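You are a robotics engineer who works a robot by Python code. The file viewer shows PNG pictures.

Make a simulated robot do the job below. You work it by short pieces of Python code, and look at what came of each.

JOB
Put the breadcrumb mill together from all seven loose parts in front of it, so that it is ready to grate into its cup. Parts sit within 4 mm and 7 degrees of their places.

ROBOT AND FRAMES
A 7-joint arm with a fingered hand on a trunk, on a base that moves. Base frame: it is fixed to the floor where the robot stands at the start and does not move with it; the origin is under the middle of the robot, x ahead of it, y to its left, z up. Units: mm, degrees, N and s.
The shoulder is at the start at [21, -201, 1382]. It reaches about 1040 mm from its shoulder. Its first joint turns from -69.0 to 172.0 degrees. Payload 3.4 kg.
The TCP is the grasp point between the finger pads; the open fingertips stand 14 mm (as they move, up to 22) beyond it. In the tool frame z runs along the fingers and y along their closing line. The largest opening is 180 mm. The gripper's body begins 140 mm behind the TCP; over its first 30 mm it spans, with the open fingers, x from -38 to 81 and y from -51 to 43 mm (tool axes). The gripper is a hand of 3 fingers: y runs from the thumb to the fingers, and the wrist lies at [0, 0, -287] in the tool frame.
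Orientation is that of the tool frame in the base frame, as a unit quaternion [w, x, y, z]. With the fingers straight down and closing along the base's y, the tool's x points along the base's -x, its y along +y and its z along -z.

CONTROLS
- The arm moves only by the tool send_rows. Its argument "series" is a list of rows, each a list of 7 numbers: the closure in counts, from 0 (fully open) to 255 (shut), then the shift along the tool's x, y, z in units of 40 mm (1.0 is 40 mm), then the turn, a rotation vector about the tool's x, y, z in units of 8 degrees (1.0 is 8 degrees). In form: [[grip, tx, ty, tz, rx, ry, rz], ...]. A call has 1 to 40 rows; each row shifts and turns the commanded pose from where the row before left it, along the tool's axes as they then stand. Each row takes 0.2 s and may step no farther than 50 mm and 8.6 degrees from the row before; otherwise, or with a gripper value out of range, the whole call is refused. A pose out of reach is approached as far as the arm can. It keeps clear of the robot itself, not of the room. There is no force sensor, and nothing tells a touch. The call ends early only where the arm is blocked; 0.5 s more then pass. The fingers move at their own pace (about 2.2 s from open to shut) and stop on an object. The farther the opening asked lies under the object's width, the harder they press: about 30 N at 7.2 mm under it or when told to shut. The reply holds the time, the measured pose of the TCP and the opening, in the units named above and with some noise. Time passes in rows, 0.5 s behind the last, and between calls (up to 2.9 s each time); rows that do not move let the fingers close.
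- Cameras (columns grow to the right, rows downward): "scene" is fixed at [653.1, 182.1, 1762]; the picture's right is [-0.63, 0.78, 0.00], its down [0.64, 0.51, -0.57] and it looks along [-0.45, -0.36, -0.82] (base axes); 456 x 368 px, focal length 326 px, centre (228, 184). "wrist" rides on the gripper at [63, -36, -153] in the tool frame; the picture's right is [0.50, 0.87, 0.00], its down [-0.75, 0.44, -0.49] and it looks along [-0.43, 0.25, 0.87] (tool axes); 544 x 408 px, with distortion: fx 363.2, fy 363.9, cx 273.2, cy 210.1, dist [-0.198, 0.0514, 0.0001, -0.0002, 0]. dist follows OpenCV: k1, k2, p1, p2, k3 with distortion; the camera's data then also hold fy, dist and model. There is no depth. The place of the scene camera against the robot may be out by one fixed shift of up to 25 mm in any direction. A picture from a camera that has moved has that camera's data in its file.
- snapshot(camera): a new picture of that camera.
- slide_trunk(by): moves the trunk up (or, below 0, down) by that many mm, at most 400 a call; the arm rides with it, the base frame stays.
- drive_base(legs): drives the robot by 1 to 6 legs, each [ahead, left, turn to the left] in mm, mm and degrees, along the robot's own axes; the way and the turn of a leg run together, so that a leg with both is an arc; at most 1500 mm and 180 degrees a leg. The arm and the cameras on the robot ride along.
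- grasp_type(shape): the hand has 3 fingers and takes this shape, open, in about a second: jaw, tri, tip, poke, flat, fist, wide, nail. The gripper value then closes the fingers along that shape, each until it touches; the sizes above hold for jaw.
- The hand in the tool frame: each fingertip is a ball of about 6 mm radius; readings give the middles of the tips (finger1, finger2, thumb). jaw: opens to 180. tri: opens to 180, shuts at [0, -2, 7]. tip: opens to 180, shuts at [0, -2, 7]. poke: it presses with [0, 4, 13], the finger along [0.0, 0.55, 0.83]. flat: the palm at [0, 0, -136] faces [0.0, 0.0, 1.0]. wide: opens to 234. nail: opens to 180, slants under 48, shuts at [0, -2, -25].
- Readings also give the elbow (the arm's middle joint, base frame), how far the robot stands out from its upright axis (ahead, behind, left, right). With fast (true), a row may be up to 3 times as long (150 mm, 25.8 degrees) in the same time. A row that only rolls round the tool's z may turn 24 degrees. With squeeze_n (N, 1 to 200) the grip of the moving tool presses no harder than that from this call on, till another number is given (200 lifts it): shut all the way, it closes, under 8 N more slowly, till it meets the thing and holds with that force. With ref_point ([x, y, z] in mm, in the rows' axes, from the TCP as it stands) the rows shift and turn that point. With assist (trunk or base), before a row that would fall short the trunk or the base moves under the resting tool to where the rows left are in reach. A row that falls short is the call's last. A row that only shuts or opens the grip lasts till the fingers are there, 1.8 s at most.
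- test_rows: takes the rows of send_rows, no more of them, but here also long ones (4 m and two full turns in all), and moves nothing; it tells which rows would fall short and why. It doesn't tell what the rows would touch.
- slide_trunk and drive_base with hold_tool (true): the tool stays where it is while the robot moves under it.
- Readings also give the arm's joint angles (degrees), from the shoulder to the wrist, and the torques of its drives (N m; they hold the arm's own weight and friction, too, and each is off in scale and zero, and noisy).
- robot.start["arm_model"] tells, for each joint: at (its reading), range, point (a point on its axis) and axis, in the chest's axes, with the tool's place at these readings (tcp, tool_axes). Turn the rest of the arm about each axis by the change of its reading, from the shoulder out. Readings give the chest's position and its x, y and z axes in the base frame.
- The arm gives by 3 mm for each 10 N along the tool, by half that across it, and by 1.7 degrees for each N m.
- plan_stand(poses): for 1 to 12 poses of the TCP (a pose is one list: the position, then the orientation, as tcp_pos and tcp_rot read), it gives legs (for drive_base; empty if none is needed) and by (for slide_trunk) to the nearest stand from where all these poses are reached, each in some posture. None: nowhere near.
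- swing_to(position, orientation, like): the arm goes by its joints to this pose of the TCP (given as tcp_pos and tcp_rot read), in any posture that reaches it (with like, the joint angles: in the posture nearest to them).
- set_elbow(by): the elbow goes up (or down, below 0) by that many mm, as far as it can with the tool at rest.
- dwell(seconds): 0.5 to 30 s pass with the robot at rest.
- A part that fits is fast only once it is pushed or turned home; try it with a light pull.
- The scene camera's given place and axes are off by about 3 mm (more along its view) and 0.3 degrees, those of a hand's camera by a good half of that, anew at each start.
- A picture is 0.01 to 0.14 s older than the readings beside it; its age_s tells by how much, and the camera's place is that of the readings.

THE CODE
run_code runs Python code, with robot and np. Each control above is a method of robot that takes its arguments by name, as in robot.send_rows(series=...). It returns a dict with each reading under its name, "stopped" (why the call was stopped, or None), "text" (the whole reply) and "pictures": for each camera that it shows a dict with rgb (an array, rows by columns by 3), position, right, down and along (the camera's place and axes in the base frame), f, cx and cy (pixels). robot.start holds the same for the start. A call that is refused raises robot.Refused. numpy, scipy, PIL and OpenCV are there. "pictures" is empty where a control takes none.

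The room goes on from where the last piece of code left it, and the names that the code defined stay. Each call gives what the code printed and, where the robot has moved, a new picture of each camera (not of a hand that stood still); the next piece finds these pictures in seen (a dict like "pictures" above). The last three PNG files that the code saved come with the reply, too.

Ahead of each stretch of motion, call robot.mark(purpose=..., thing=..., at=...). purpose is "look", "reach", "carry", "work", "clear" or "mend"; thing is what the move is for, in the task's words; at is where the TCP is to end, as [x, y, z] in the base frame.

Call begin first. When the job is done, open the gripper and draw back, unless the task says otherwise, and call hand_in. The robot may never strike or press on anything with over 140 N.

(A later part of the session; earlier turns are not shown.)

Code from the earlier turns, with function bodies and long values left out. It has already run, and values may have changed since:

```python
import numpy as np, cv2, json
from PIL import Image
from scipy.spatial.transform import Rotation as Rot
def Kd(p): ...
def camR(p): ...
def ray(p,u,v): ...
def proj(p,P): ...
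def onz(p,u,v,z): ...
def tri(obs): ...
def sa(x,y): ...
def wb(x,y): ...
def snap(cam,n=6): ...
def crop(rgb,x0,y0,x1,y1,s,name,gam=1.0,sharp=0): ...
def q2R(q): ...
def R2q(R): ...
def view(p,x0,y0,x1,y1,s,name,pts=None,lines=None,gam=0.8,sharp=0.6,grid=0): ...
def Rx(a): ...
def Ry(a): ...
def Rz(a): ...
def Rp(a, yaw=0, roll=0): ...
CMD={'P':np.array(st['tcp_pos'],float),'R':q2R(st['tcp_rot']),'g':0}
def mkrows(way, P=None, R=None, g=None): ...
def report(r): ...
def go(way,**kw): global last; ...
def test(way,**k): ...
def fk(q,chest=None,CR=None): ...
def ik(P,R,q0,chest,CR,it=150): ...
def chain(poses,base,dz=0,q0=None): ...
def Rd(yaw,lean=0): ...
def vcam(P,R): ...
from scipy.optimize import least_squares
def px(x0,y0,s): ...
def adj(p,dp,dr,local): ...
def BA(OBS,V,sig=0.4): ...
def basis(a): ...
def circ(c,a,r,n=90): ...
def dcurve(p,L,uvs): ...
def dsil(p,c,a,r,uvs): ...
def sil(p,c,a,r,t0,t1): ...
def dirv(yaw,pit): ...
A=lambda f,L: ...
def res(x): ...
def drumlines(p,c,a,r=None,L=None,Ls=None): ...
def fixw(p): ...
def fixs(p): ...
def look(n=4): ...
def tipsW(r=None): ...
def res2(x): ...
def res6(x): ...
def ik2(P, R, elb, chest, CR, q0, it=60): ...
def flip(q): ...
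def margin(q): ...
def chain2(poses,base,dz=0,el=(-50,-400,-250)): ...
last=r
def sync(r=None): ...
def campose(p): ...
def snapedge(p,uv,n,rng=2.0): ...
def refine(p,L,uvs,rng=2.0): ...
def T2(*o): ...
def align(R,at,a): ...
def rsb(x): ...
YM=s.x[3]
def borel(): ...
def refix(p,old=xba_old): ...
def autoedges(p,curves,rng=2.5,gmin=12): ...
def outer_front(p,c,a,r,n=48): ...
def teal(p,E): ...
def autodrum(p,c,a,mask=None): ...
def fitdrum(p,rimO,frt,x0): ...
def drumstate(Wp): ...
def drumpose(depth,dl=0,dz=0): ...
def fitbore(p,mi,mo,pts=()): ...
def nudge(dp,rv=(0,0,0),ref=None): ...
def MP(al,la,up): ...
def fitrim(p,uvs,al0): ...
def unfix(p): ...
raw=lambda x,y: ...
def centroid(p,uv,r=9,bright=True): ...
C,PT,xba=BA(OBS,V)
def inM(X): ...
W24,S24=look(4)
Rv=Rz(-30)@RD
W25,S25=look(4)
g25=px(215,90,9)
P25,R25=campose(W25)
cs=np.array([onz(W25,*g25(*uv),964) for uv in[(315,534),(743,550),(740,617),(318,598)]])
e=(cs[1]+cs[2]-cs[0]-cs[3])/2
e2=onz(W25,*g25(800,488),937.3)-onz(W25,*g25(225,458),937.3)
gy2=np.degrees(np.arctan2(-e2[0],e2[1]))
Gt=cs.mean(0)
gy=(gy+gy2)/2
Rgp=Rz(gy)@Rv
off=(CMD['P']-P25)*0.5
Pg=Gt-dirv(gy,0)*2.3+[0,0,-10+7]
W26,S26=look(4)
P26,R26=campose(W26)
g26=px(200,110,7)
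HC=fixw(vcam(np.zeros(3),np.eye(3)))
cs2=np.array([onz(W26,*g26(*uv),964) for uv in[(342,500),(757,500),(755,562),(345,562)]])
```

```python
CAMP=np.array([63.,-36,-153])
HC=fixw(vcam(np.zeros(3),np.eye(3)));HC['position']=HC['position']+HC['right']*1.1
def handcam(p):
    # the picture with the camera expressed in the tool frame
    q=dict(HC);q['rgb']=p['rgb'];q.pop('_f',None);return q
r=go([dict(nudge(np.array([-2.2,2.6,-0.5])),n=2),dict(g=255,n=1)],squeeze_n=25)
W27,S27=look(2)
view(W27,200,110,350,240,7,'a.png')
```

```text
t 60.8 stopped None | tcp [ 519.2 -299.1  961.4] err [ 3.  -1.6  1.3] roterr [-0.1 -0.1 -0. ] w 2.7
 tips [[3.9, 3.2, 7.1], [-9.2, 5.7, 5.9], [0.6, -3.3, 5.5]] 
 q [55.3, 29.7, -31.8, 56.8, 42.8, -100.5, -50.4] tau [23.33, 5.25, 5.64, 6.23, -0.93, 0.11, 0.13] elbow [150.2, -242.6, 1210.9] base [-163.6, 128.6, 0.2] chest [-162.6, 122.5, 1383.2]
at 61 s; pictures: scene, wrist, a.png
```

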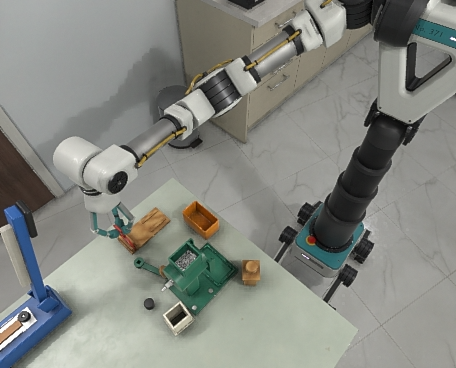

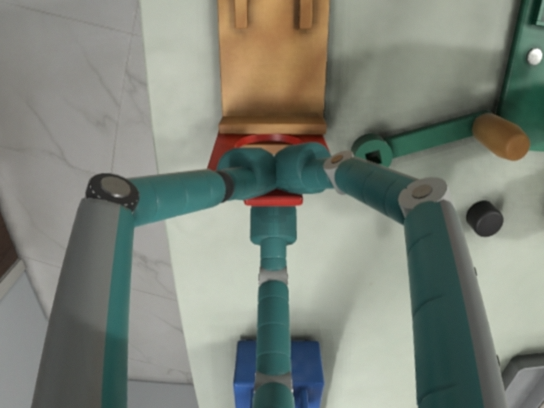

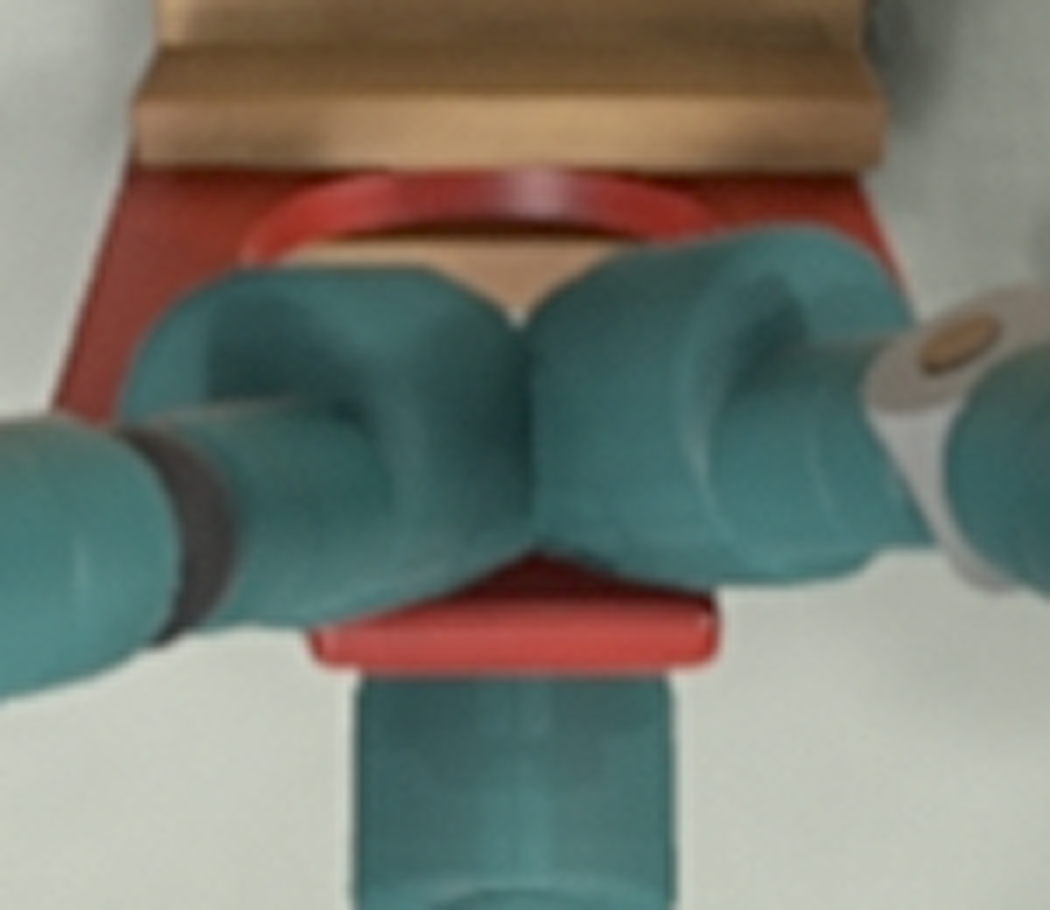

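```python
robot.mark(purpose="carry",thing="red gate",at=[float(v) for v in MP(-10,0,62)])
r=go([dict(nudge(np.array([-4,0,5])),n=2),dict(P=CMD['P']+[-4,0,30],v=7),dict(P=CMD['P']+[-4,0,55],v=15)])
W28,S28=look(4)
view(W28,190,100,360,240,7,'a.png')
view(S28,85,180,165,260,13,'b.png')
```

```text
t 63.0 stopped None | tcp [ 512.3 -299.  1014.6] err [ 0.1 -1.5 -0.5] roterr [-0.1 -0.1 -0. ] w 3.3
 tips [[3.1, 3.0, 8.0], [-9.2, 5.7, 5.9], [-0.4, -1.7, 5.1]] 
 q [57.0, 31.1, -30.0, 62.3, 43.6, -107.1, -48.7] tau [23.98, 4.89, 6.27, 5.53, -0.81, 0.01, 0.11] elbow [152.2, -254.5, 1222.4] base [-163.6, 128.6, 0.2] chest [-162.6, 122.4, 1383.2]
at 63 s; pictures: scene, wrist, a.png, b.png
```

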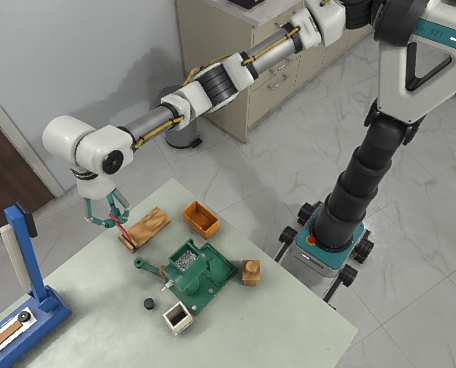

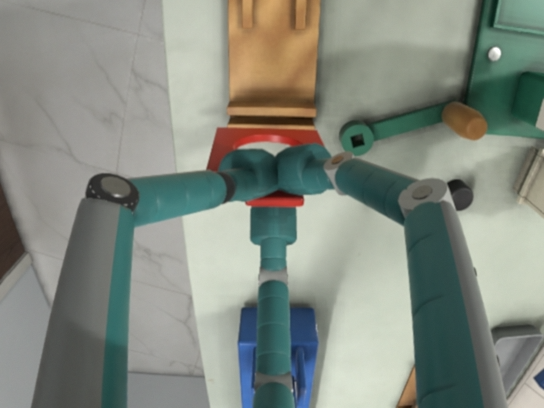

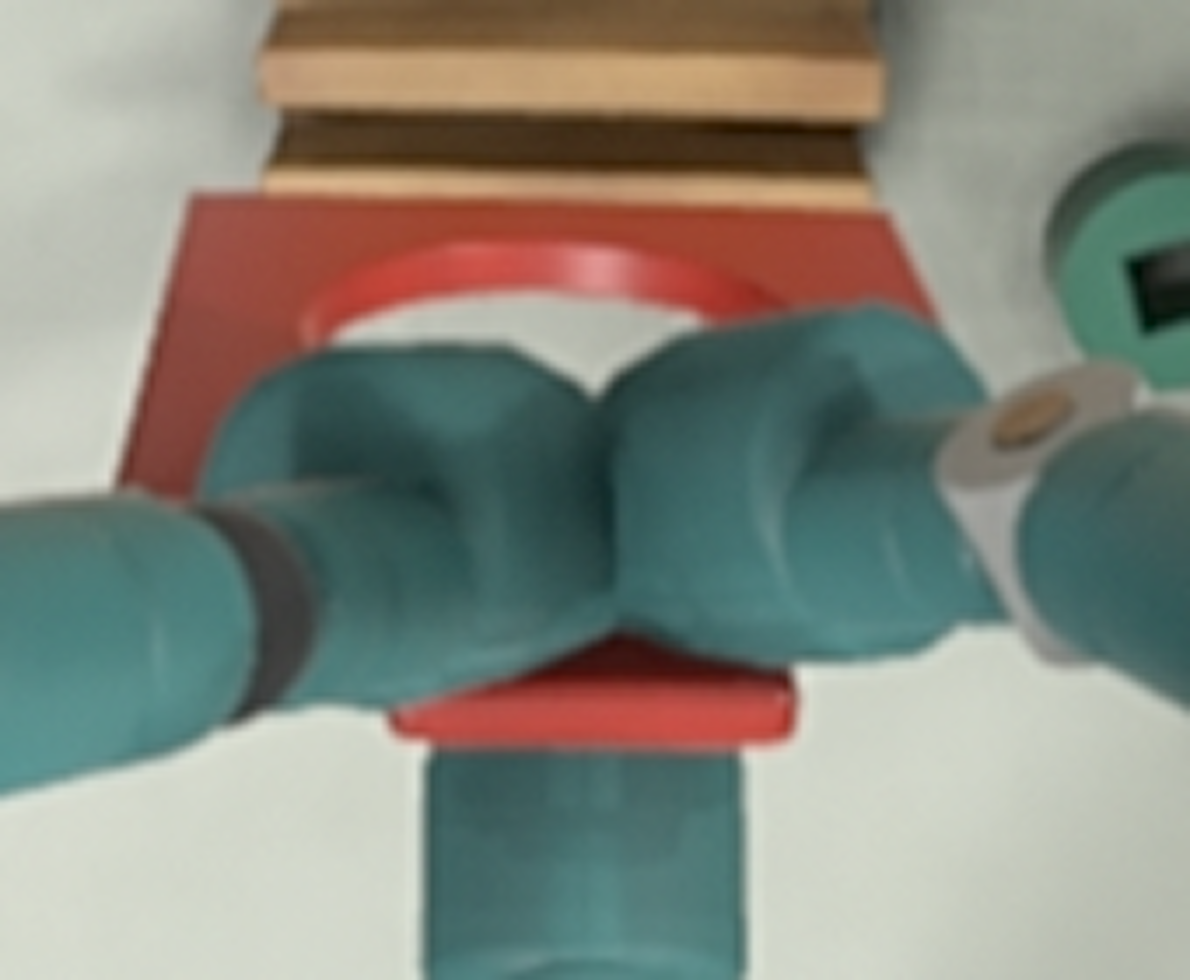

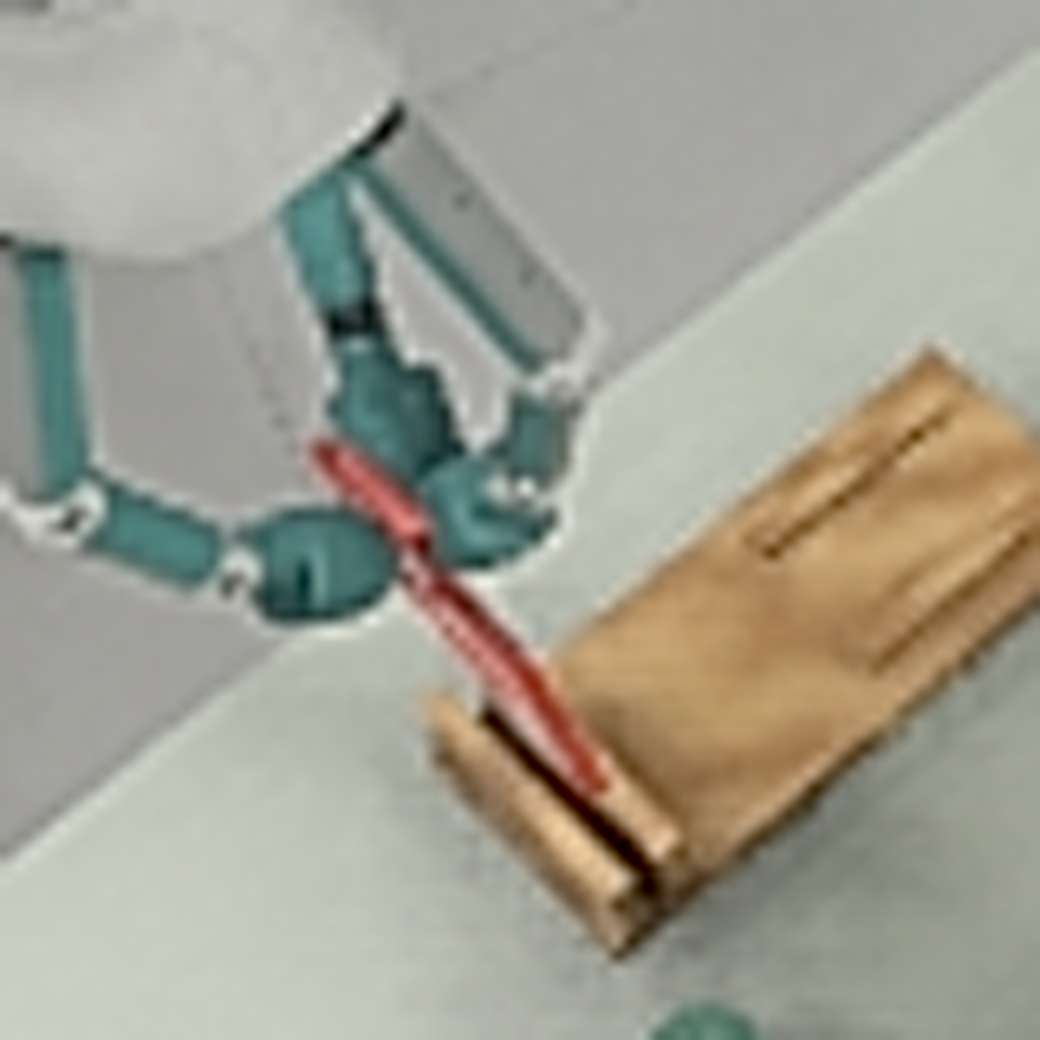

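```python
g28=px(190,100,7);GW=34.2;GB=-34.5;GT=61.2;GH=2.2
def gatelines(P,R):
    o=np.array([[-GW,GB],[GW,GB],[GW,34.5],[13.3,34.5],[13.3,GT],[-13.3,GT],[-13.3,34.5],[-GW,34.5],[-GW,GB]])
    Ls=[np.c_[np.full(len(o),sx),o] for sx in(-GH,GH)]+[circ([-GH,0,0],[1,0,0],21)]
    return [P+L@R.T for L in Ls]
def fitgate(p,pts,edges,P0_,R0_):
    def pose(x): return P0_+x[:3],Rot.from_rotvec(np.radians(x[3:])).as_matrix()@R0_
    def rs(x):
        P,R=pose(x);o=[proj(p,P+R@np.array(X))[0]-uv for X,uv in pts]
        for (X1,X2),uvs in edges:o.append(dcurve(p,P+np.linspace(X1,X2,8)@R.T,uvs))
        return np.concatenate(o)
    s=least_squares(rs,np.zeros(6),loss='soft_l1',f_scale=0.5);print(s.x,s.fun.round(1));return pose(s.x)
P28,R28=campose(W28)
pts=[((-GH,-GW,GB),g28(190,194)),((-GH,GW,GB),g28(888,214)),((GH,-13,GT),g28(397,740)),((GH,13,GT),g28(793,746)),((-GH,13.3,GT-0.5),g28(797,680))]
edges=[(((-GH,-GW,GB),(-GH,-GW,34)),A(g28,[(153,340),(118,480)])),(((-GH,GW,GB),(-GH,GW,34)),A(g28,[(938,320)]))]
Pg_,Rg_=fitgate(W28,pts,edges,P28+[4,0,-58],Rz(gy))
print(Pg_-P28)
view(W28,190,100,360,240,7,'a.png',lines=gatelines(Pg_,Rg_))
view(S28,85,180,165,260,13,'b.png',lines=gatelines(Pg_,Rg_),pts=tipsW())
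gt=R28.T@(Pg_-P28);gR=R28.T@Rg_
```

```text
[-0.4 -2.9  3.2 -2.9  1.7 -2.6] [ 0.2  0.1 -0.1 -0.1 -0.1 -0.1 -0.3 -0.2  0.5  0.4 -0.   0.1 -0. ]
[  3.6  -2.9 -54.8]
at 63 s; pictures: a.png, b.png
```

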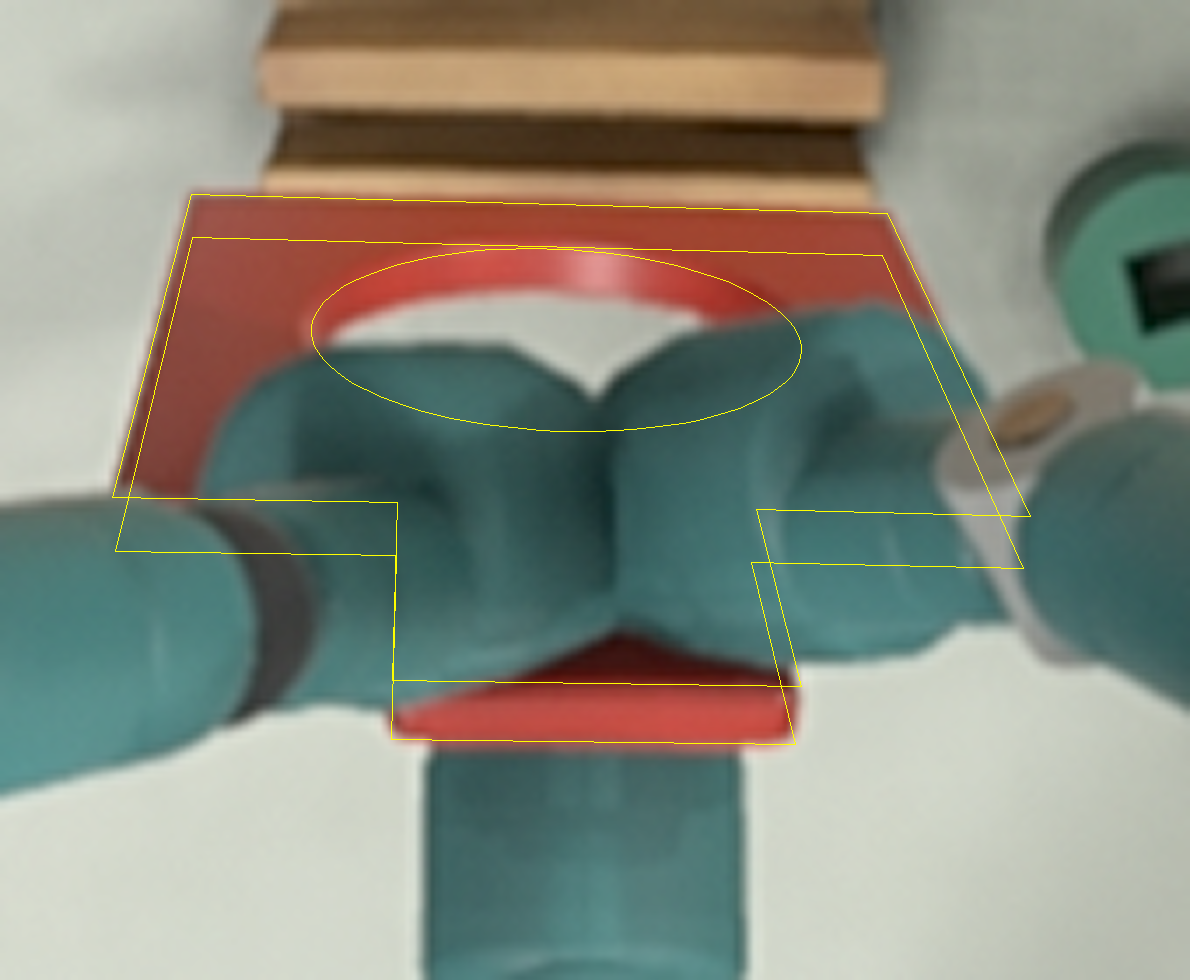

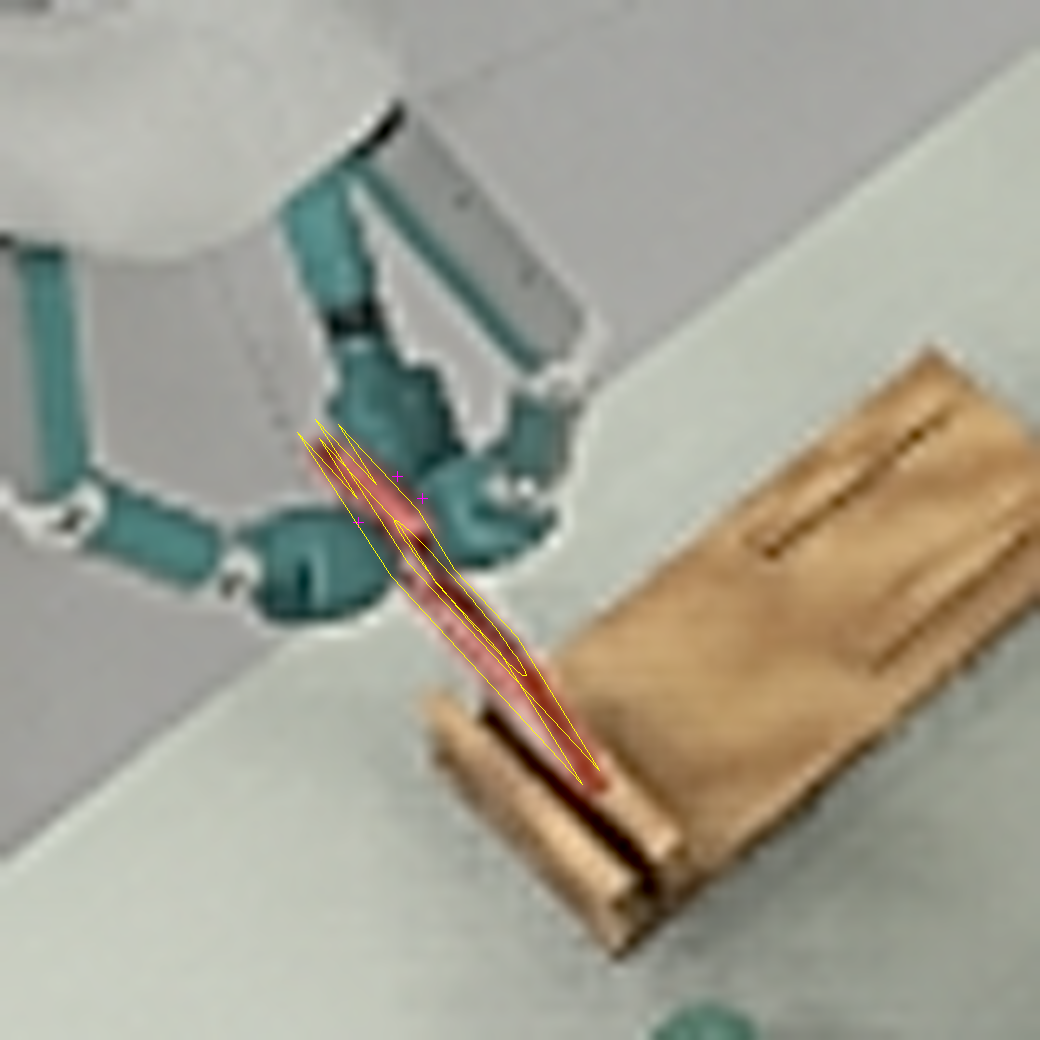

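```python
RM=Rz(YM)
Rt_=RM@gR.T
def gatepose(al,la,bottom): return MP(al,la,bottom-GB)-Rt_@gt
way=[dict(P=[470,-200,1120],R=Rt_,v=40),dict(P=gatepose(-8,-25,42),v=35),dict(P=gatepose(-6,0,31),v=12)]
print(test(way+[dict(P=gatepose(-4.4,0,-34))]))
r=go(way)
W29,S29=look(6)
P29,R29=campose(W29)
def raill():
    L=[]
    for s in(-1,1):
        L.append(np.array([MP(a,s*l,19.3) for a,l in[(-11.3,29.7),(-11.3,39.7),(5,39.7),(5,29.7),(-1,29.7),(-1,35.3),(-7.8,35.3),(-7.8,29.7),(-11.3,29.7)]]))
    return L
view(W29,185,70,365,220,6,'a.png',gam=0.6)
view(W29,185,70,365,220,6,'b.png',gam=0.6,lines=raill()+gatelines(P29+R29@gt,R29@gR)[:1])
view(S29,150,190,240,290,11,'c.png',lines=raill()+gatelines(P29+R29@gt,R29@gR)[:1])
```

```text
every row is in reach
fingertips at the last pose, as now bent (base frame): [[443.0, -59.0, 1059.0], [455.0, -63.0, 1061.0], [443.0, -65.0, 1061.0]]
t 66.7 stopped None | tcp [ 441.4  -64.5 1130.2] err [-0.4 -2.4 -0.3] roterr [-0.1  0.2  0.1] w 0.0
 tips [[-15.2, 2.8, 2.3], [-1.6, -11.5, 3.7], [0.1, 6.4, 4.4]] 
 q [76.5, 41.1, -65.5, 100.6, 82.2, -103.8, -2.5] tau [20.73, 0.95, 10.38, 1.92, -0.93, 0.15, 0.15] elbow [157.9, -299.9, 1321.6] base [-163.5, 128.6, 0.2] chest [-162.1, 122.4, 1381.5]
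at 69 s; pictures: scene, wrist, a.png, b.png, c.png
```

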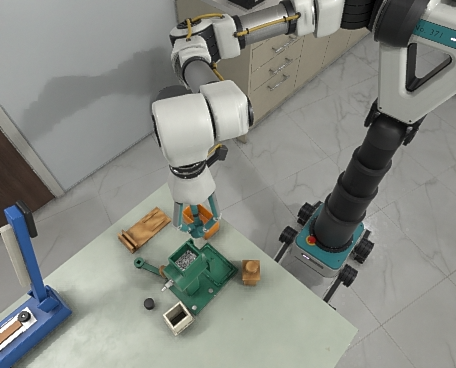

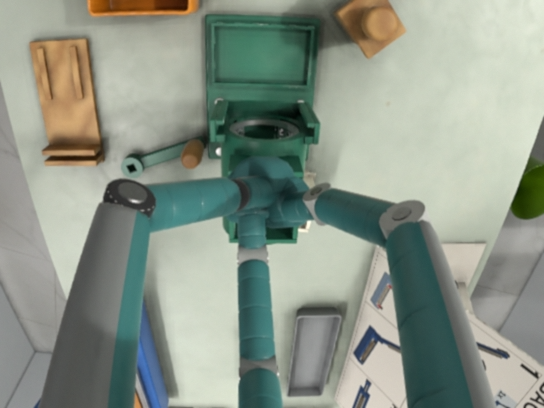

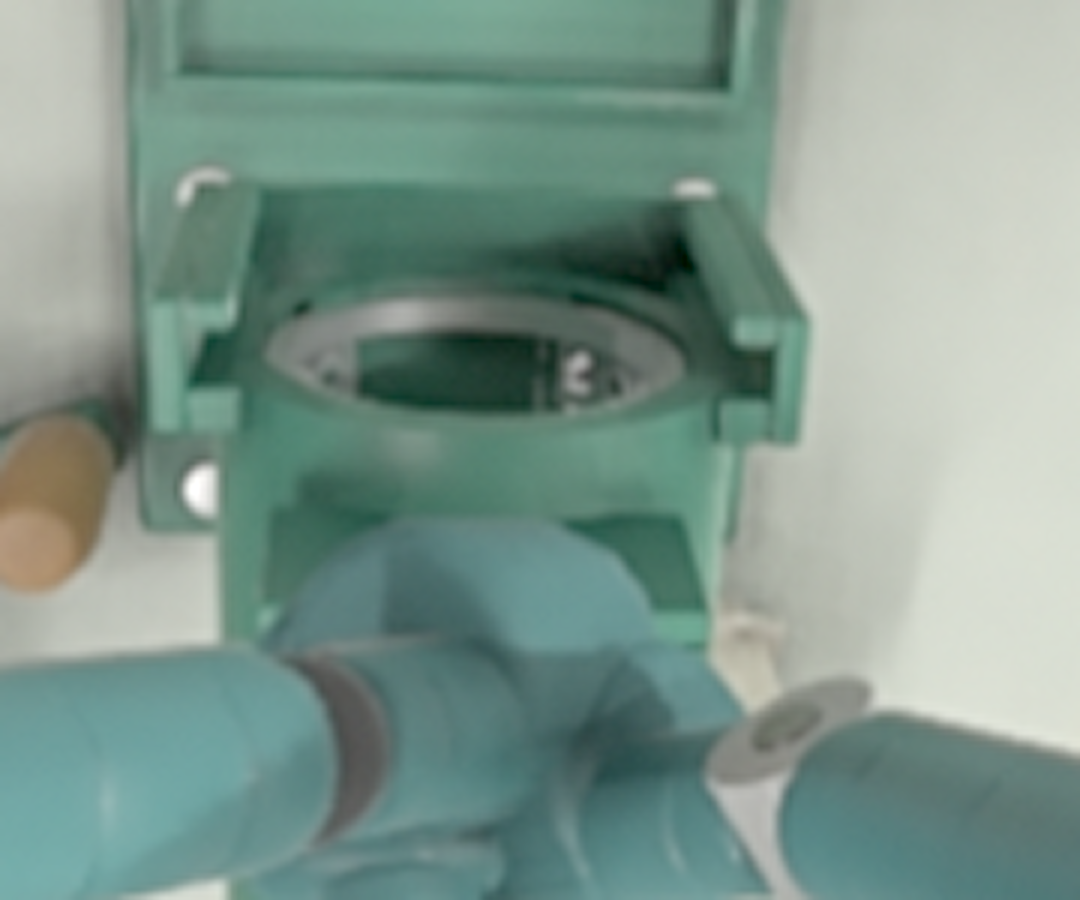

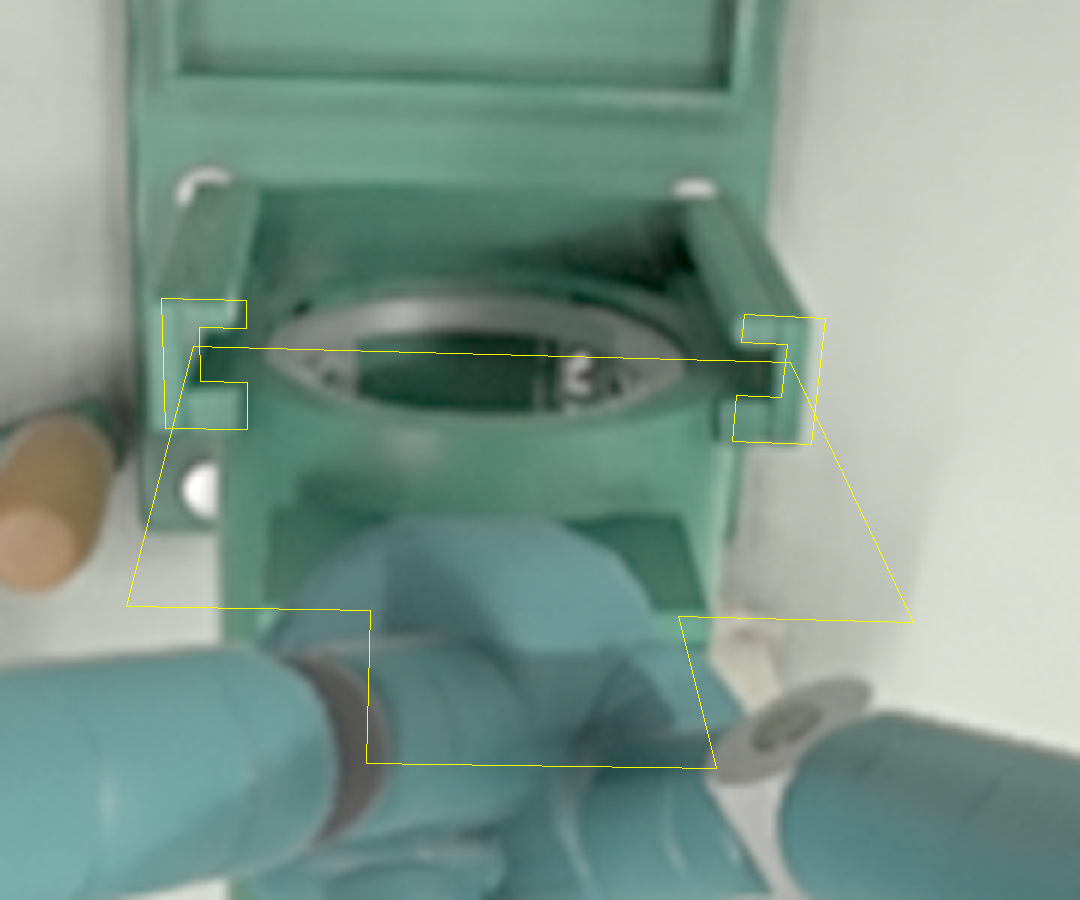

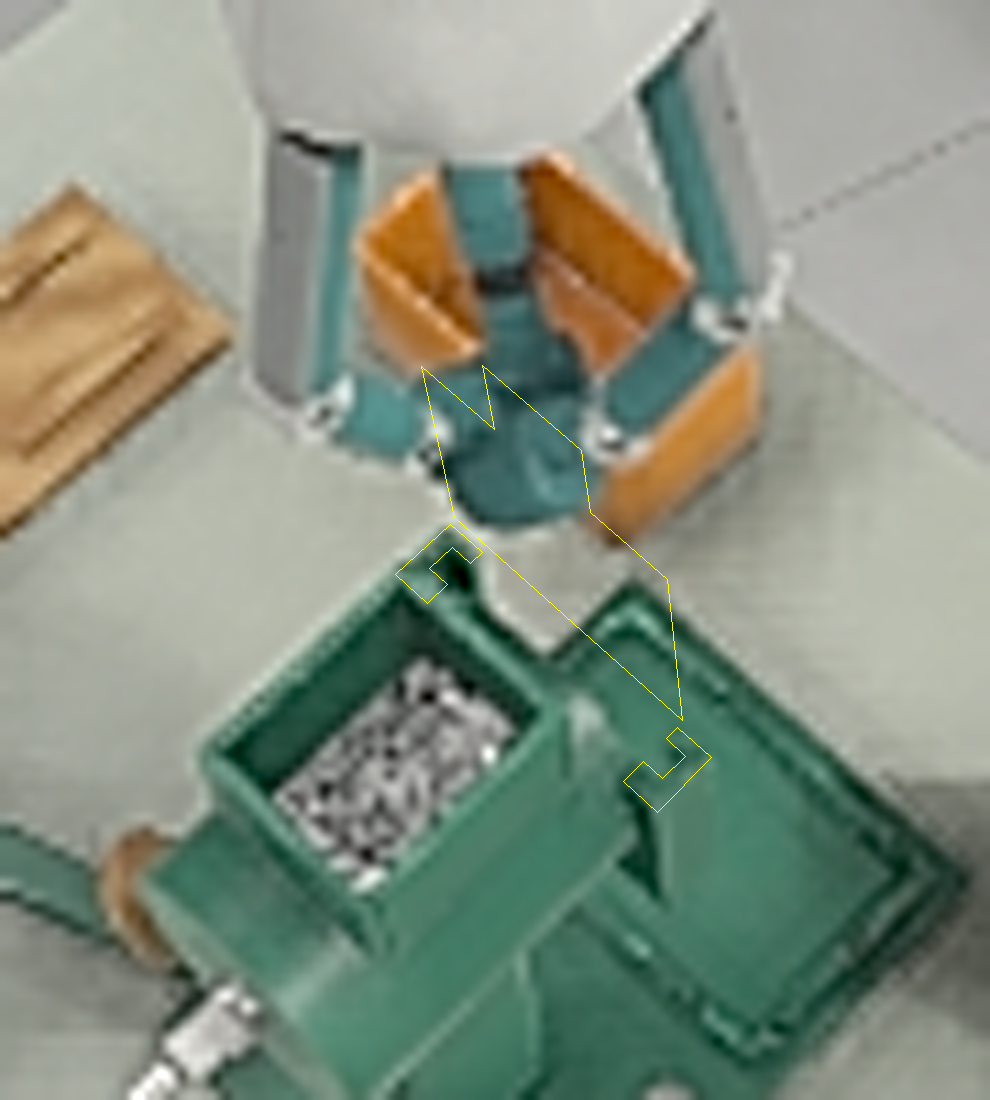

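```python
def reds(p):
    im=p['rgb'].astype(int);m=((im[:,:,0]>1.7*im[:,:,1])&(im[:,:,0]>1.7*im[:,:,2])&(im[:,:,0]>60)&(im[:,:,1]-im[:,:,2]<20)).astype(np.uint8)
    n,l,stt,c=cv2.connectedComponentsWithStats(m);return [(c[i].round().tolist(),int(stt[i,4])) for i in range(1,n) if stt[i,4]>1]
print(reds(S29),reds(W29))
view(S29,0,0,456,368,3,'a.png')
view(W29,0,0,544,408,2,'b.png')
d=np.abs(S29['rgb'].astype(int)-S28['rgb'].astype(int)).max(2);Image.fromarray(np.clip(d*3,0,255).astype(np.uint8)).resize((912,736)).save('c.png')
```

```text
[([312.0, 239.0], 34)] [([182.0, 4.0], 19)]
at 69 s; pictures: a.png, b.png, c.png
```

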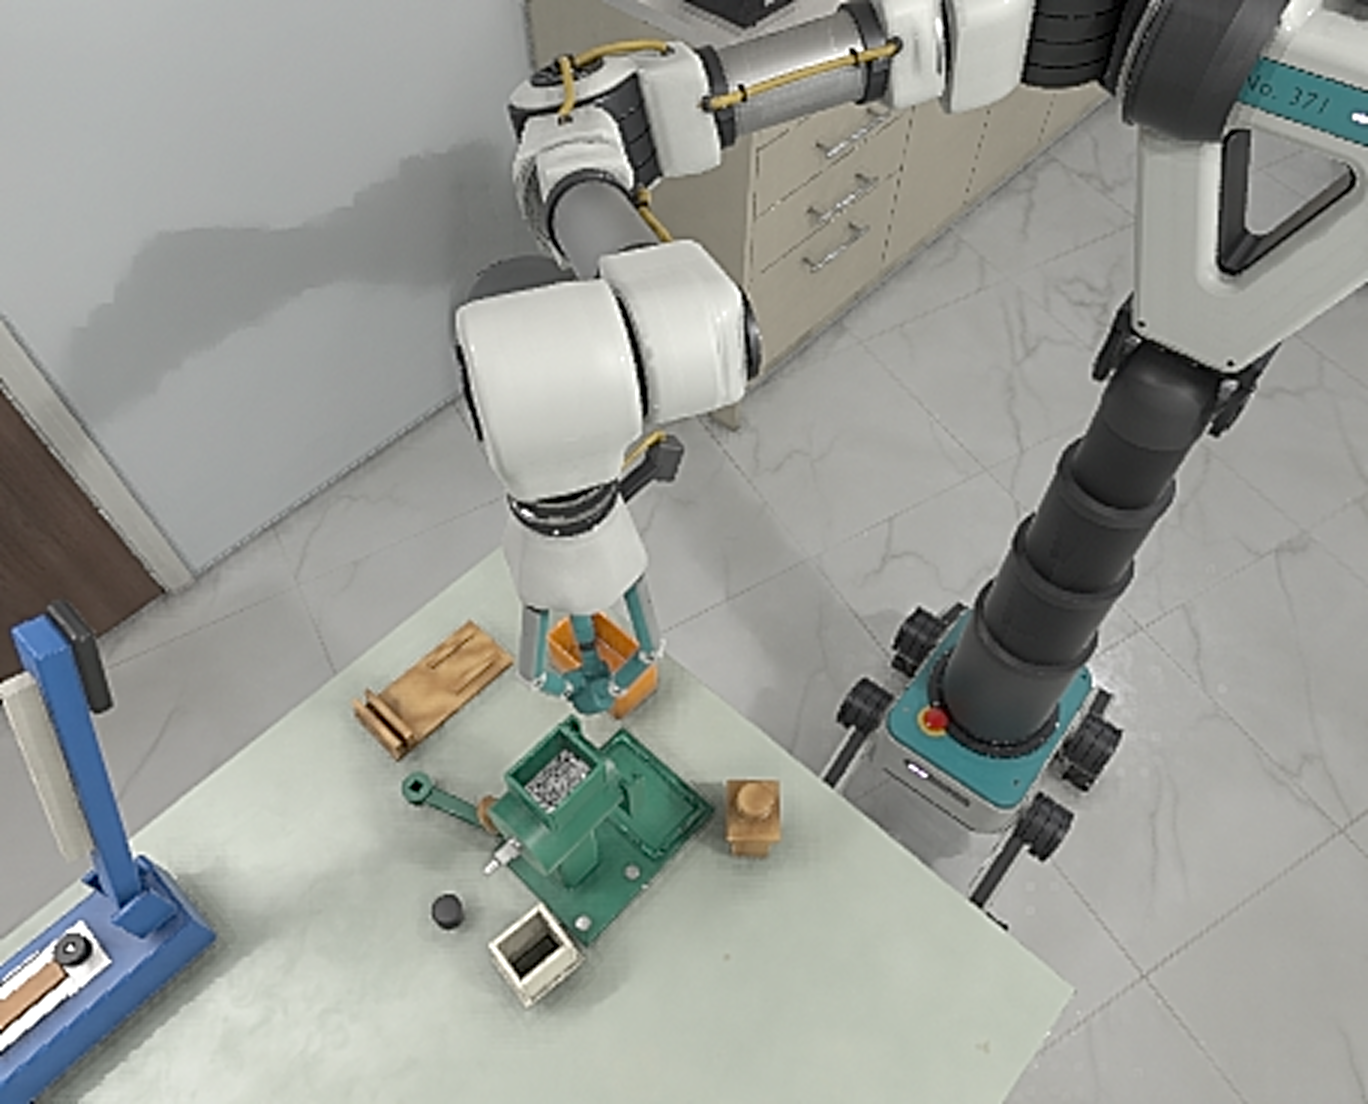

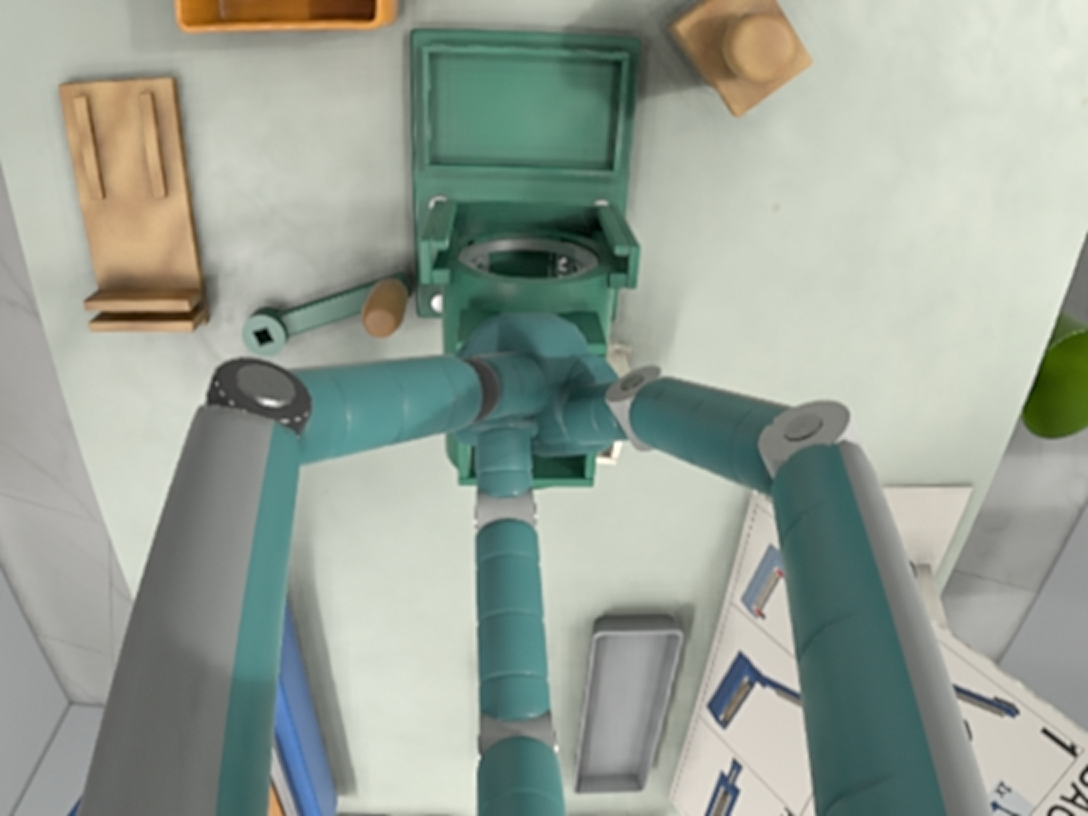

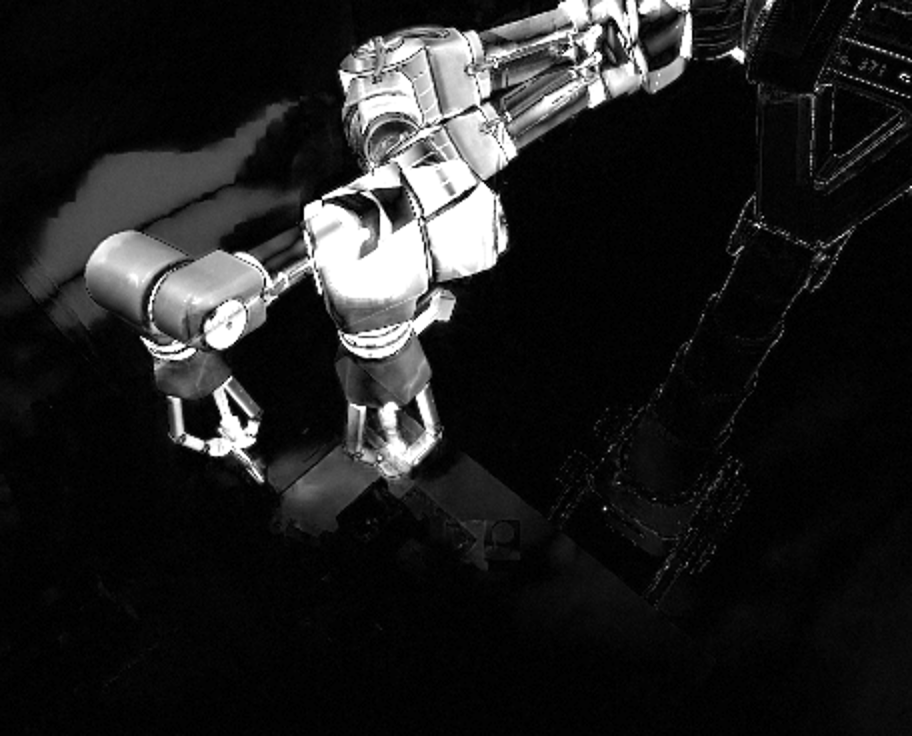

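```python
robot.mark(purpose="look",thing="red gate",at=[270,-470,1230])
way=[dict(P=[400,-150,1190],g=0),dict(P=[270,-470,1230],R=Ry(12)@Rv)]
print(test(way))
r=go(way,squeeze_n=30)
W30,S30=look(3)
print(reds(S30),reds(W30))
view(S30,0,0,456,368,3,'a.png')
view(W30,0,0,544,408,2,'b.png')
```

```text
every row is in reach
fingertips at the last pose, as now bent (base frame): [[284.0, -476.0, 1226.0], [265.0, -482.0, 1228.0], [272.0, -466.0, 1226.0]]
t 72.5 stopped None | tcp [ 271.4 -471.5 1231.2] err [ 1.4 -1.5  1.2] roterr [ 0.2 -0.3  0. ] w 179.9
 tips [[83.4, 47.7, 8.6], [-83.5, 47.8, 7.2], [0.4, -96.3, 7.1]] 
 q [108.4, 76.7, -93.5, 88.3, 96.3, -115.8, -47.0] tau [13.44, -6.25, 10.3, 0.47, -0.96, 0.0, 0.23] elbow [-32.2, -440.2, 1429.9] base [-163.6, 128.6, 0.2] chest [-165.2, 118.8, 1394.3]
[([312.0, 239.0], 36)] []
at 72 s; pictures: scene, wrist, a.png, b.png
```

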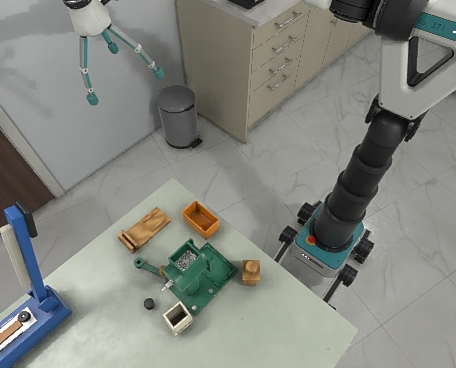

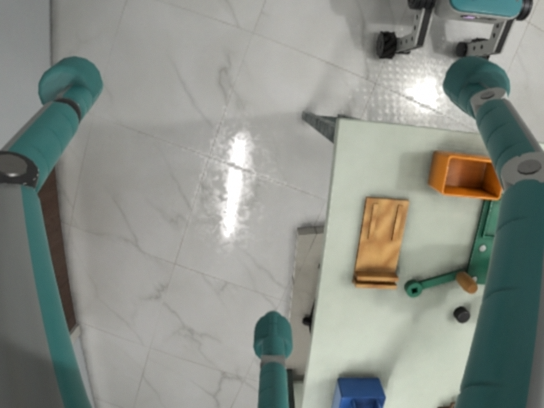

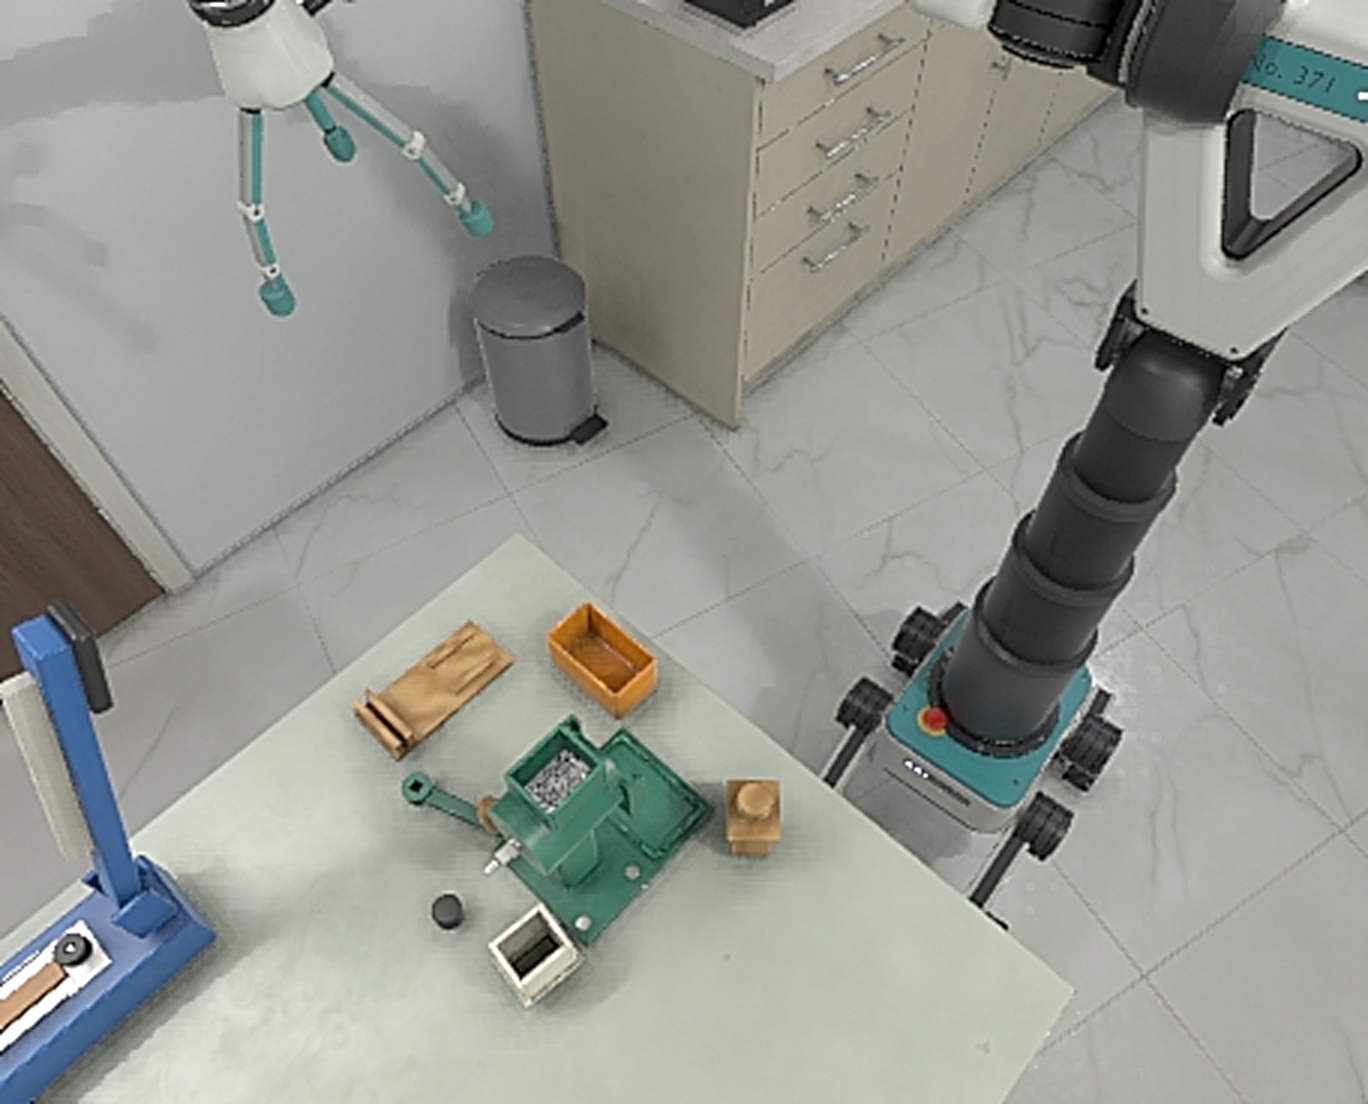

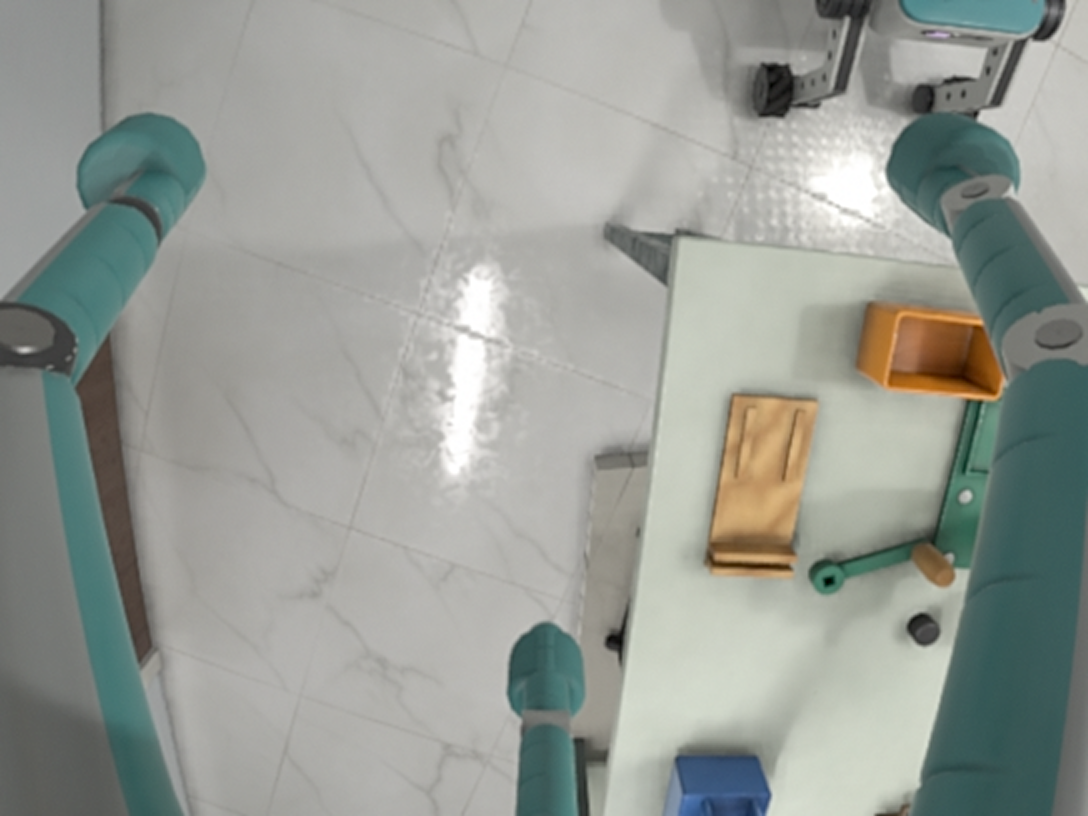

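```python
S30b,_=snap('scene',8)
a=S30b['rgb'].astype(float);b=S25['rgb'].astype(float);c=S24['rgb'].astype(float)
d=np.minimum(np.abs(a-b).max(2),np.abs(a-c).max(2))
Image.fromarray(np.clip(d*5,0,255).astype(np.uint8)).resize((1368,1104),Image.BICUBIC).save('a.png')
def redness(p):
    im=cv2.GaussianBlur(p['rgb'].astype(np.float32),(0,0),0.7);return im[:,:,0]-np.maximum(im[:,:,1],im[:,:,2])-np.abs(im[:,:,1]-im[:,:,2])
Image.fromarray(np.clip(np.vstack([np.pad(redness(S30b),((0,0),(0,88))),redness(W30),redness(W29)])*8,0,255).astype(np.uint8)).save('b.png')
```

```text
at 72 s; pictures: a.png, b.png
```

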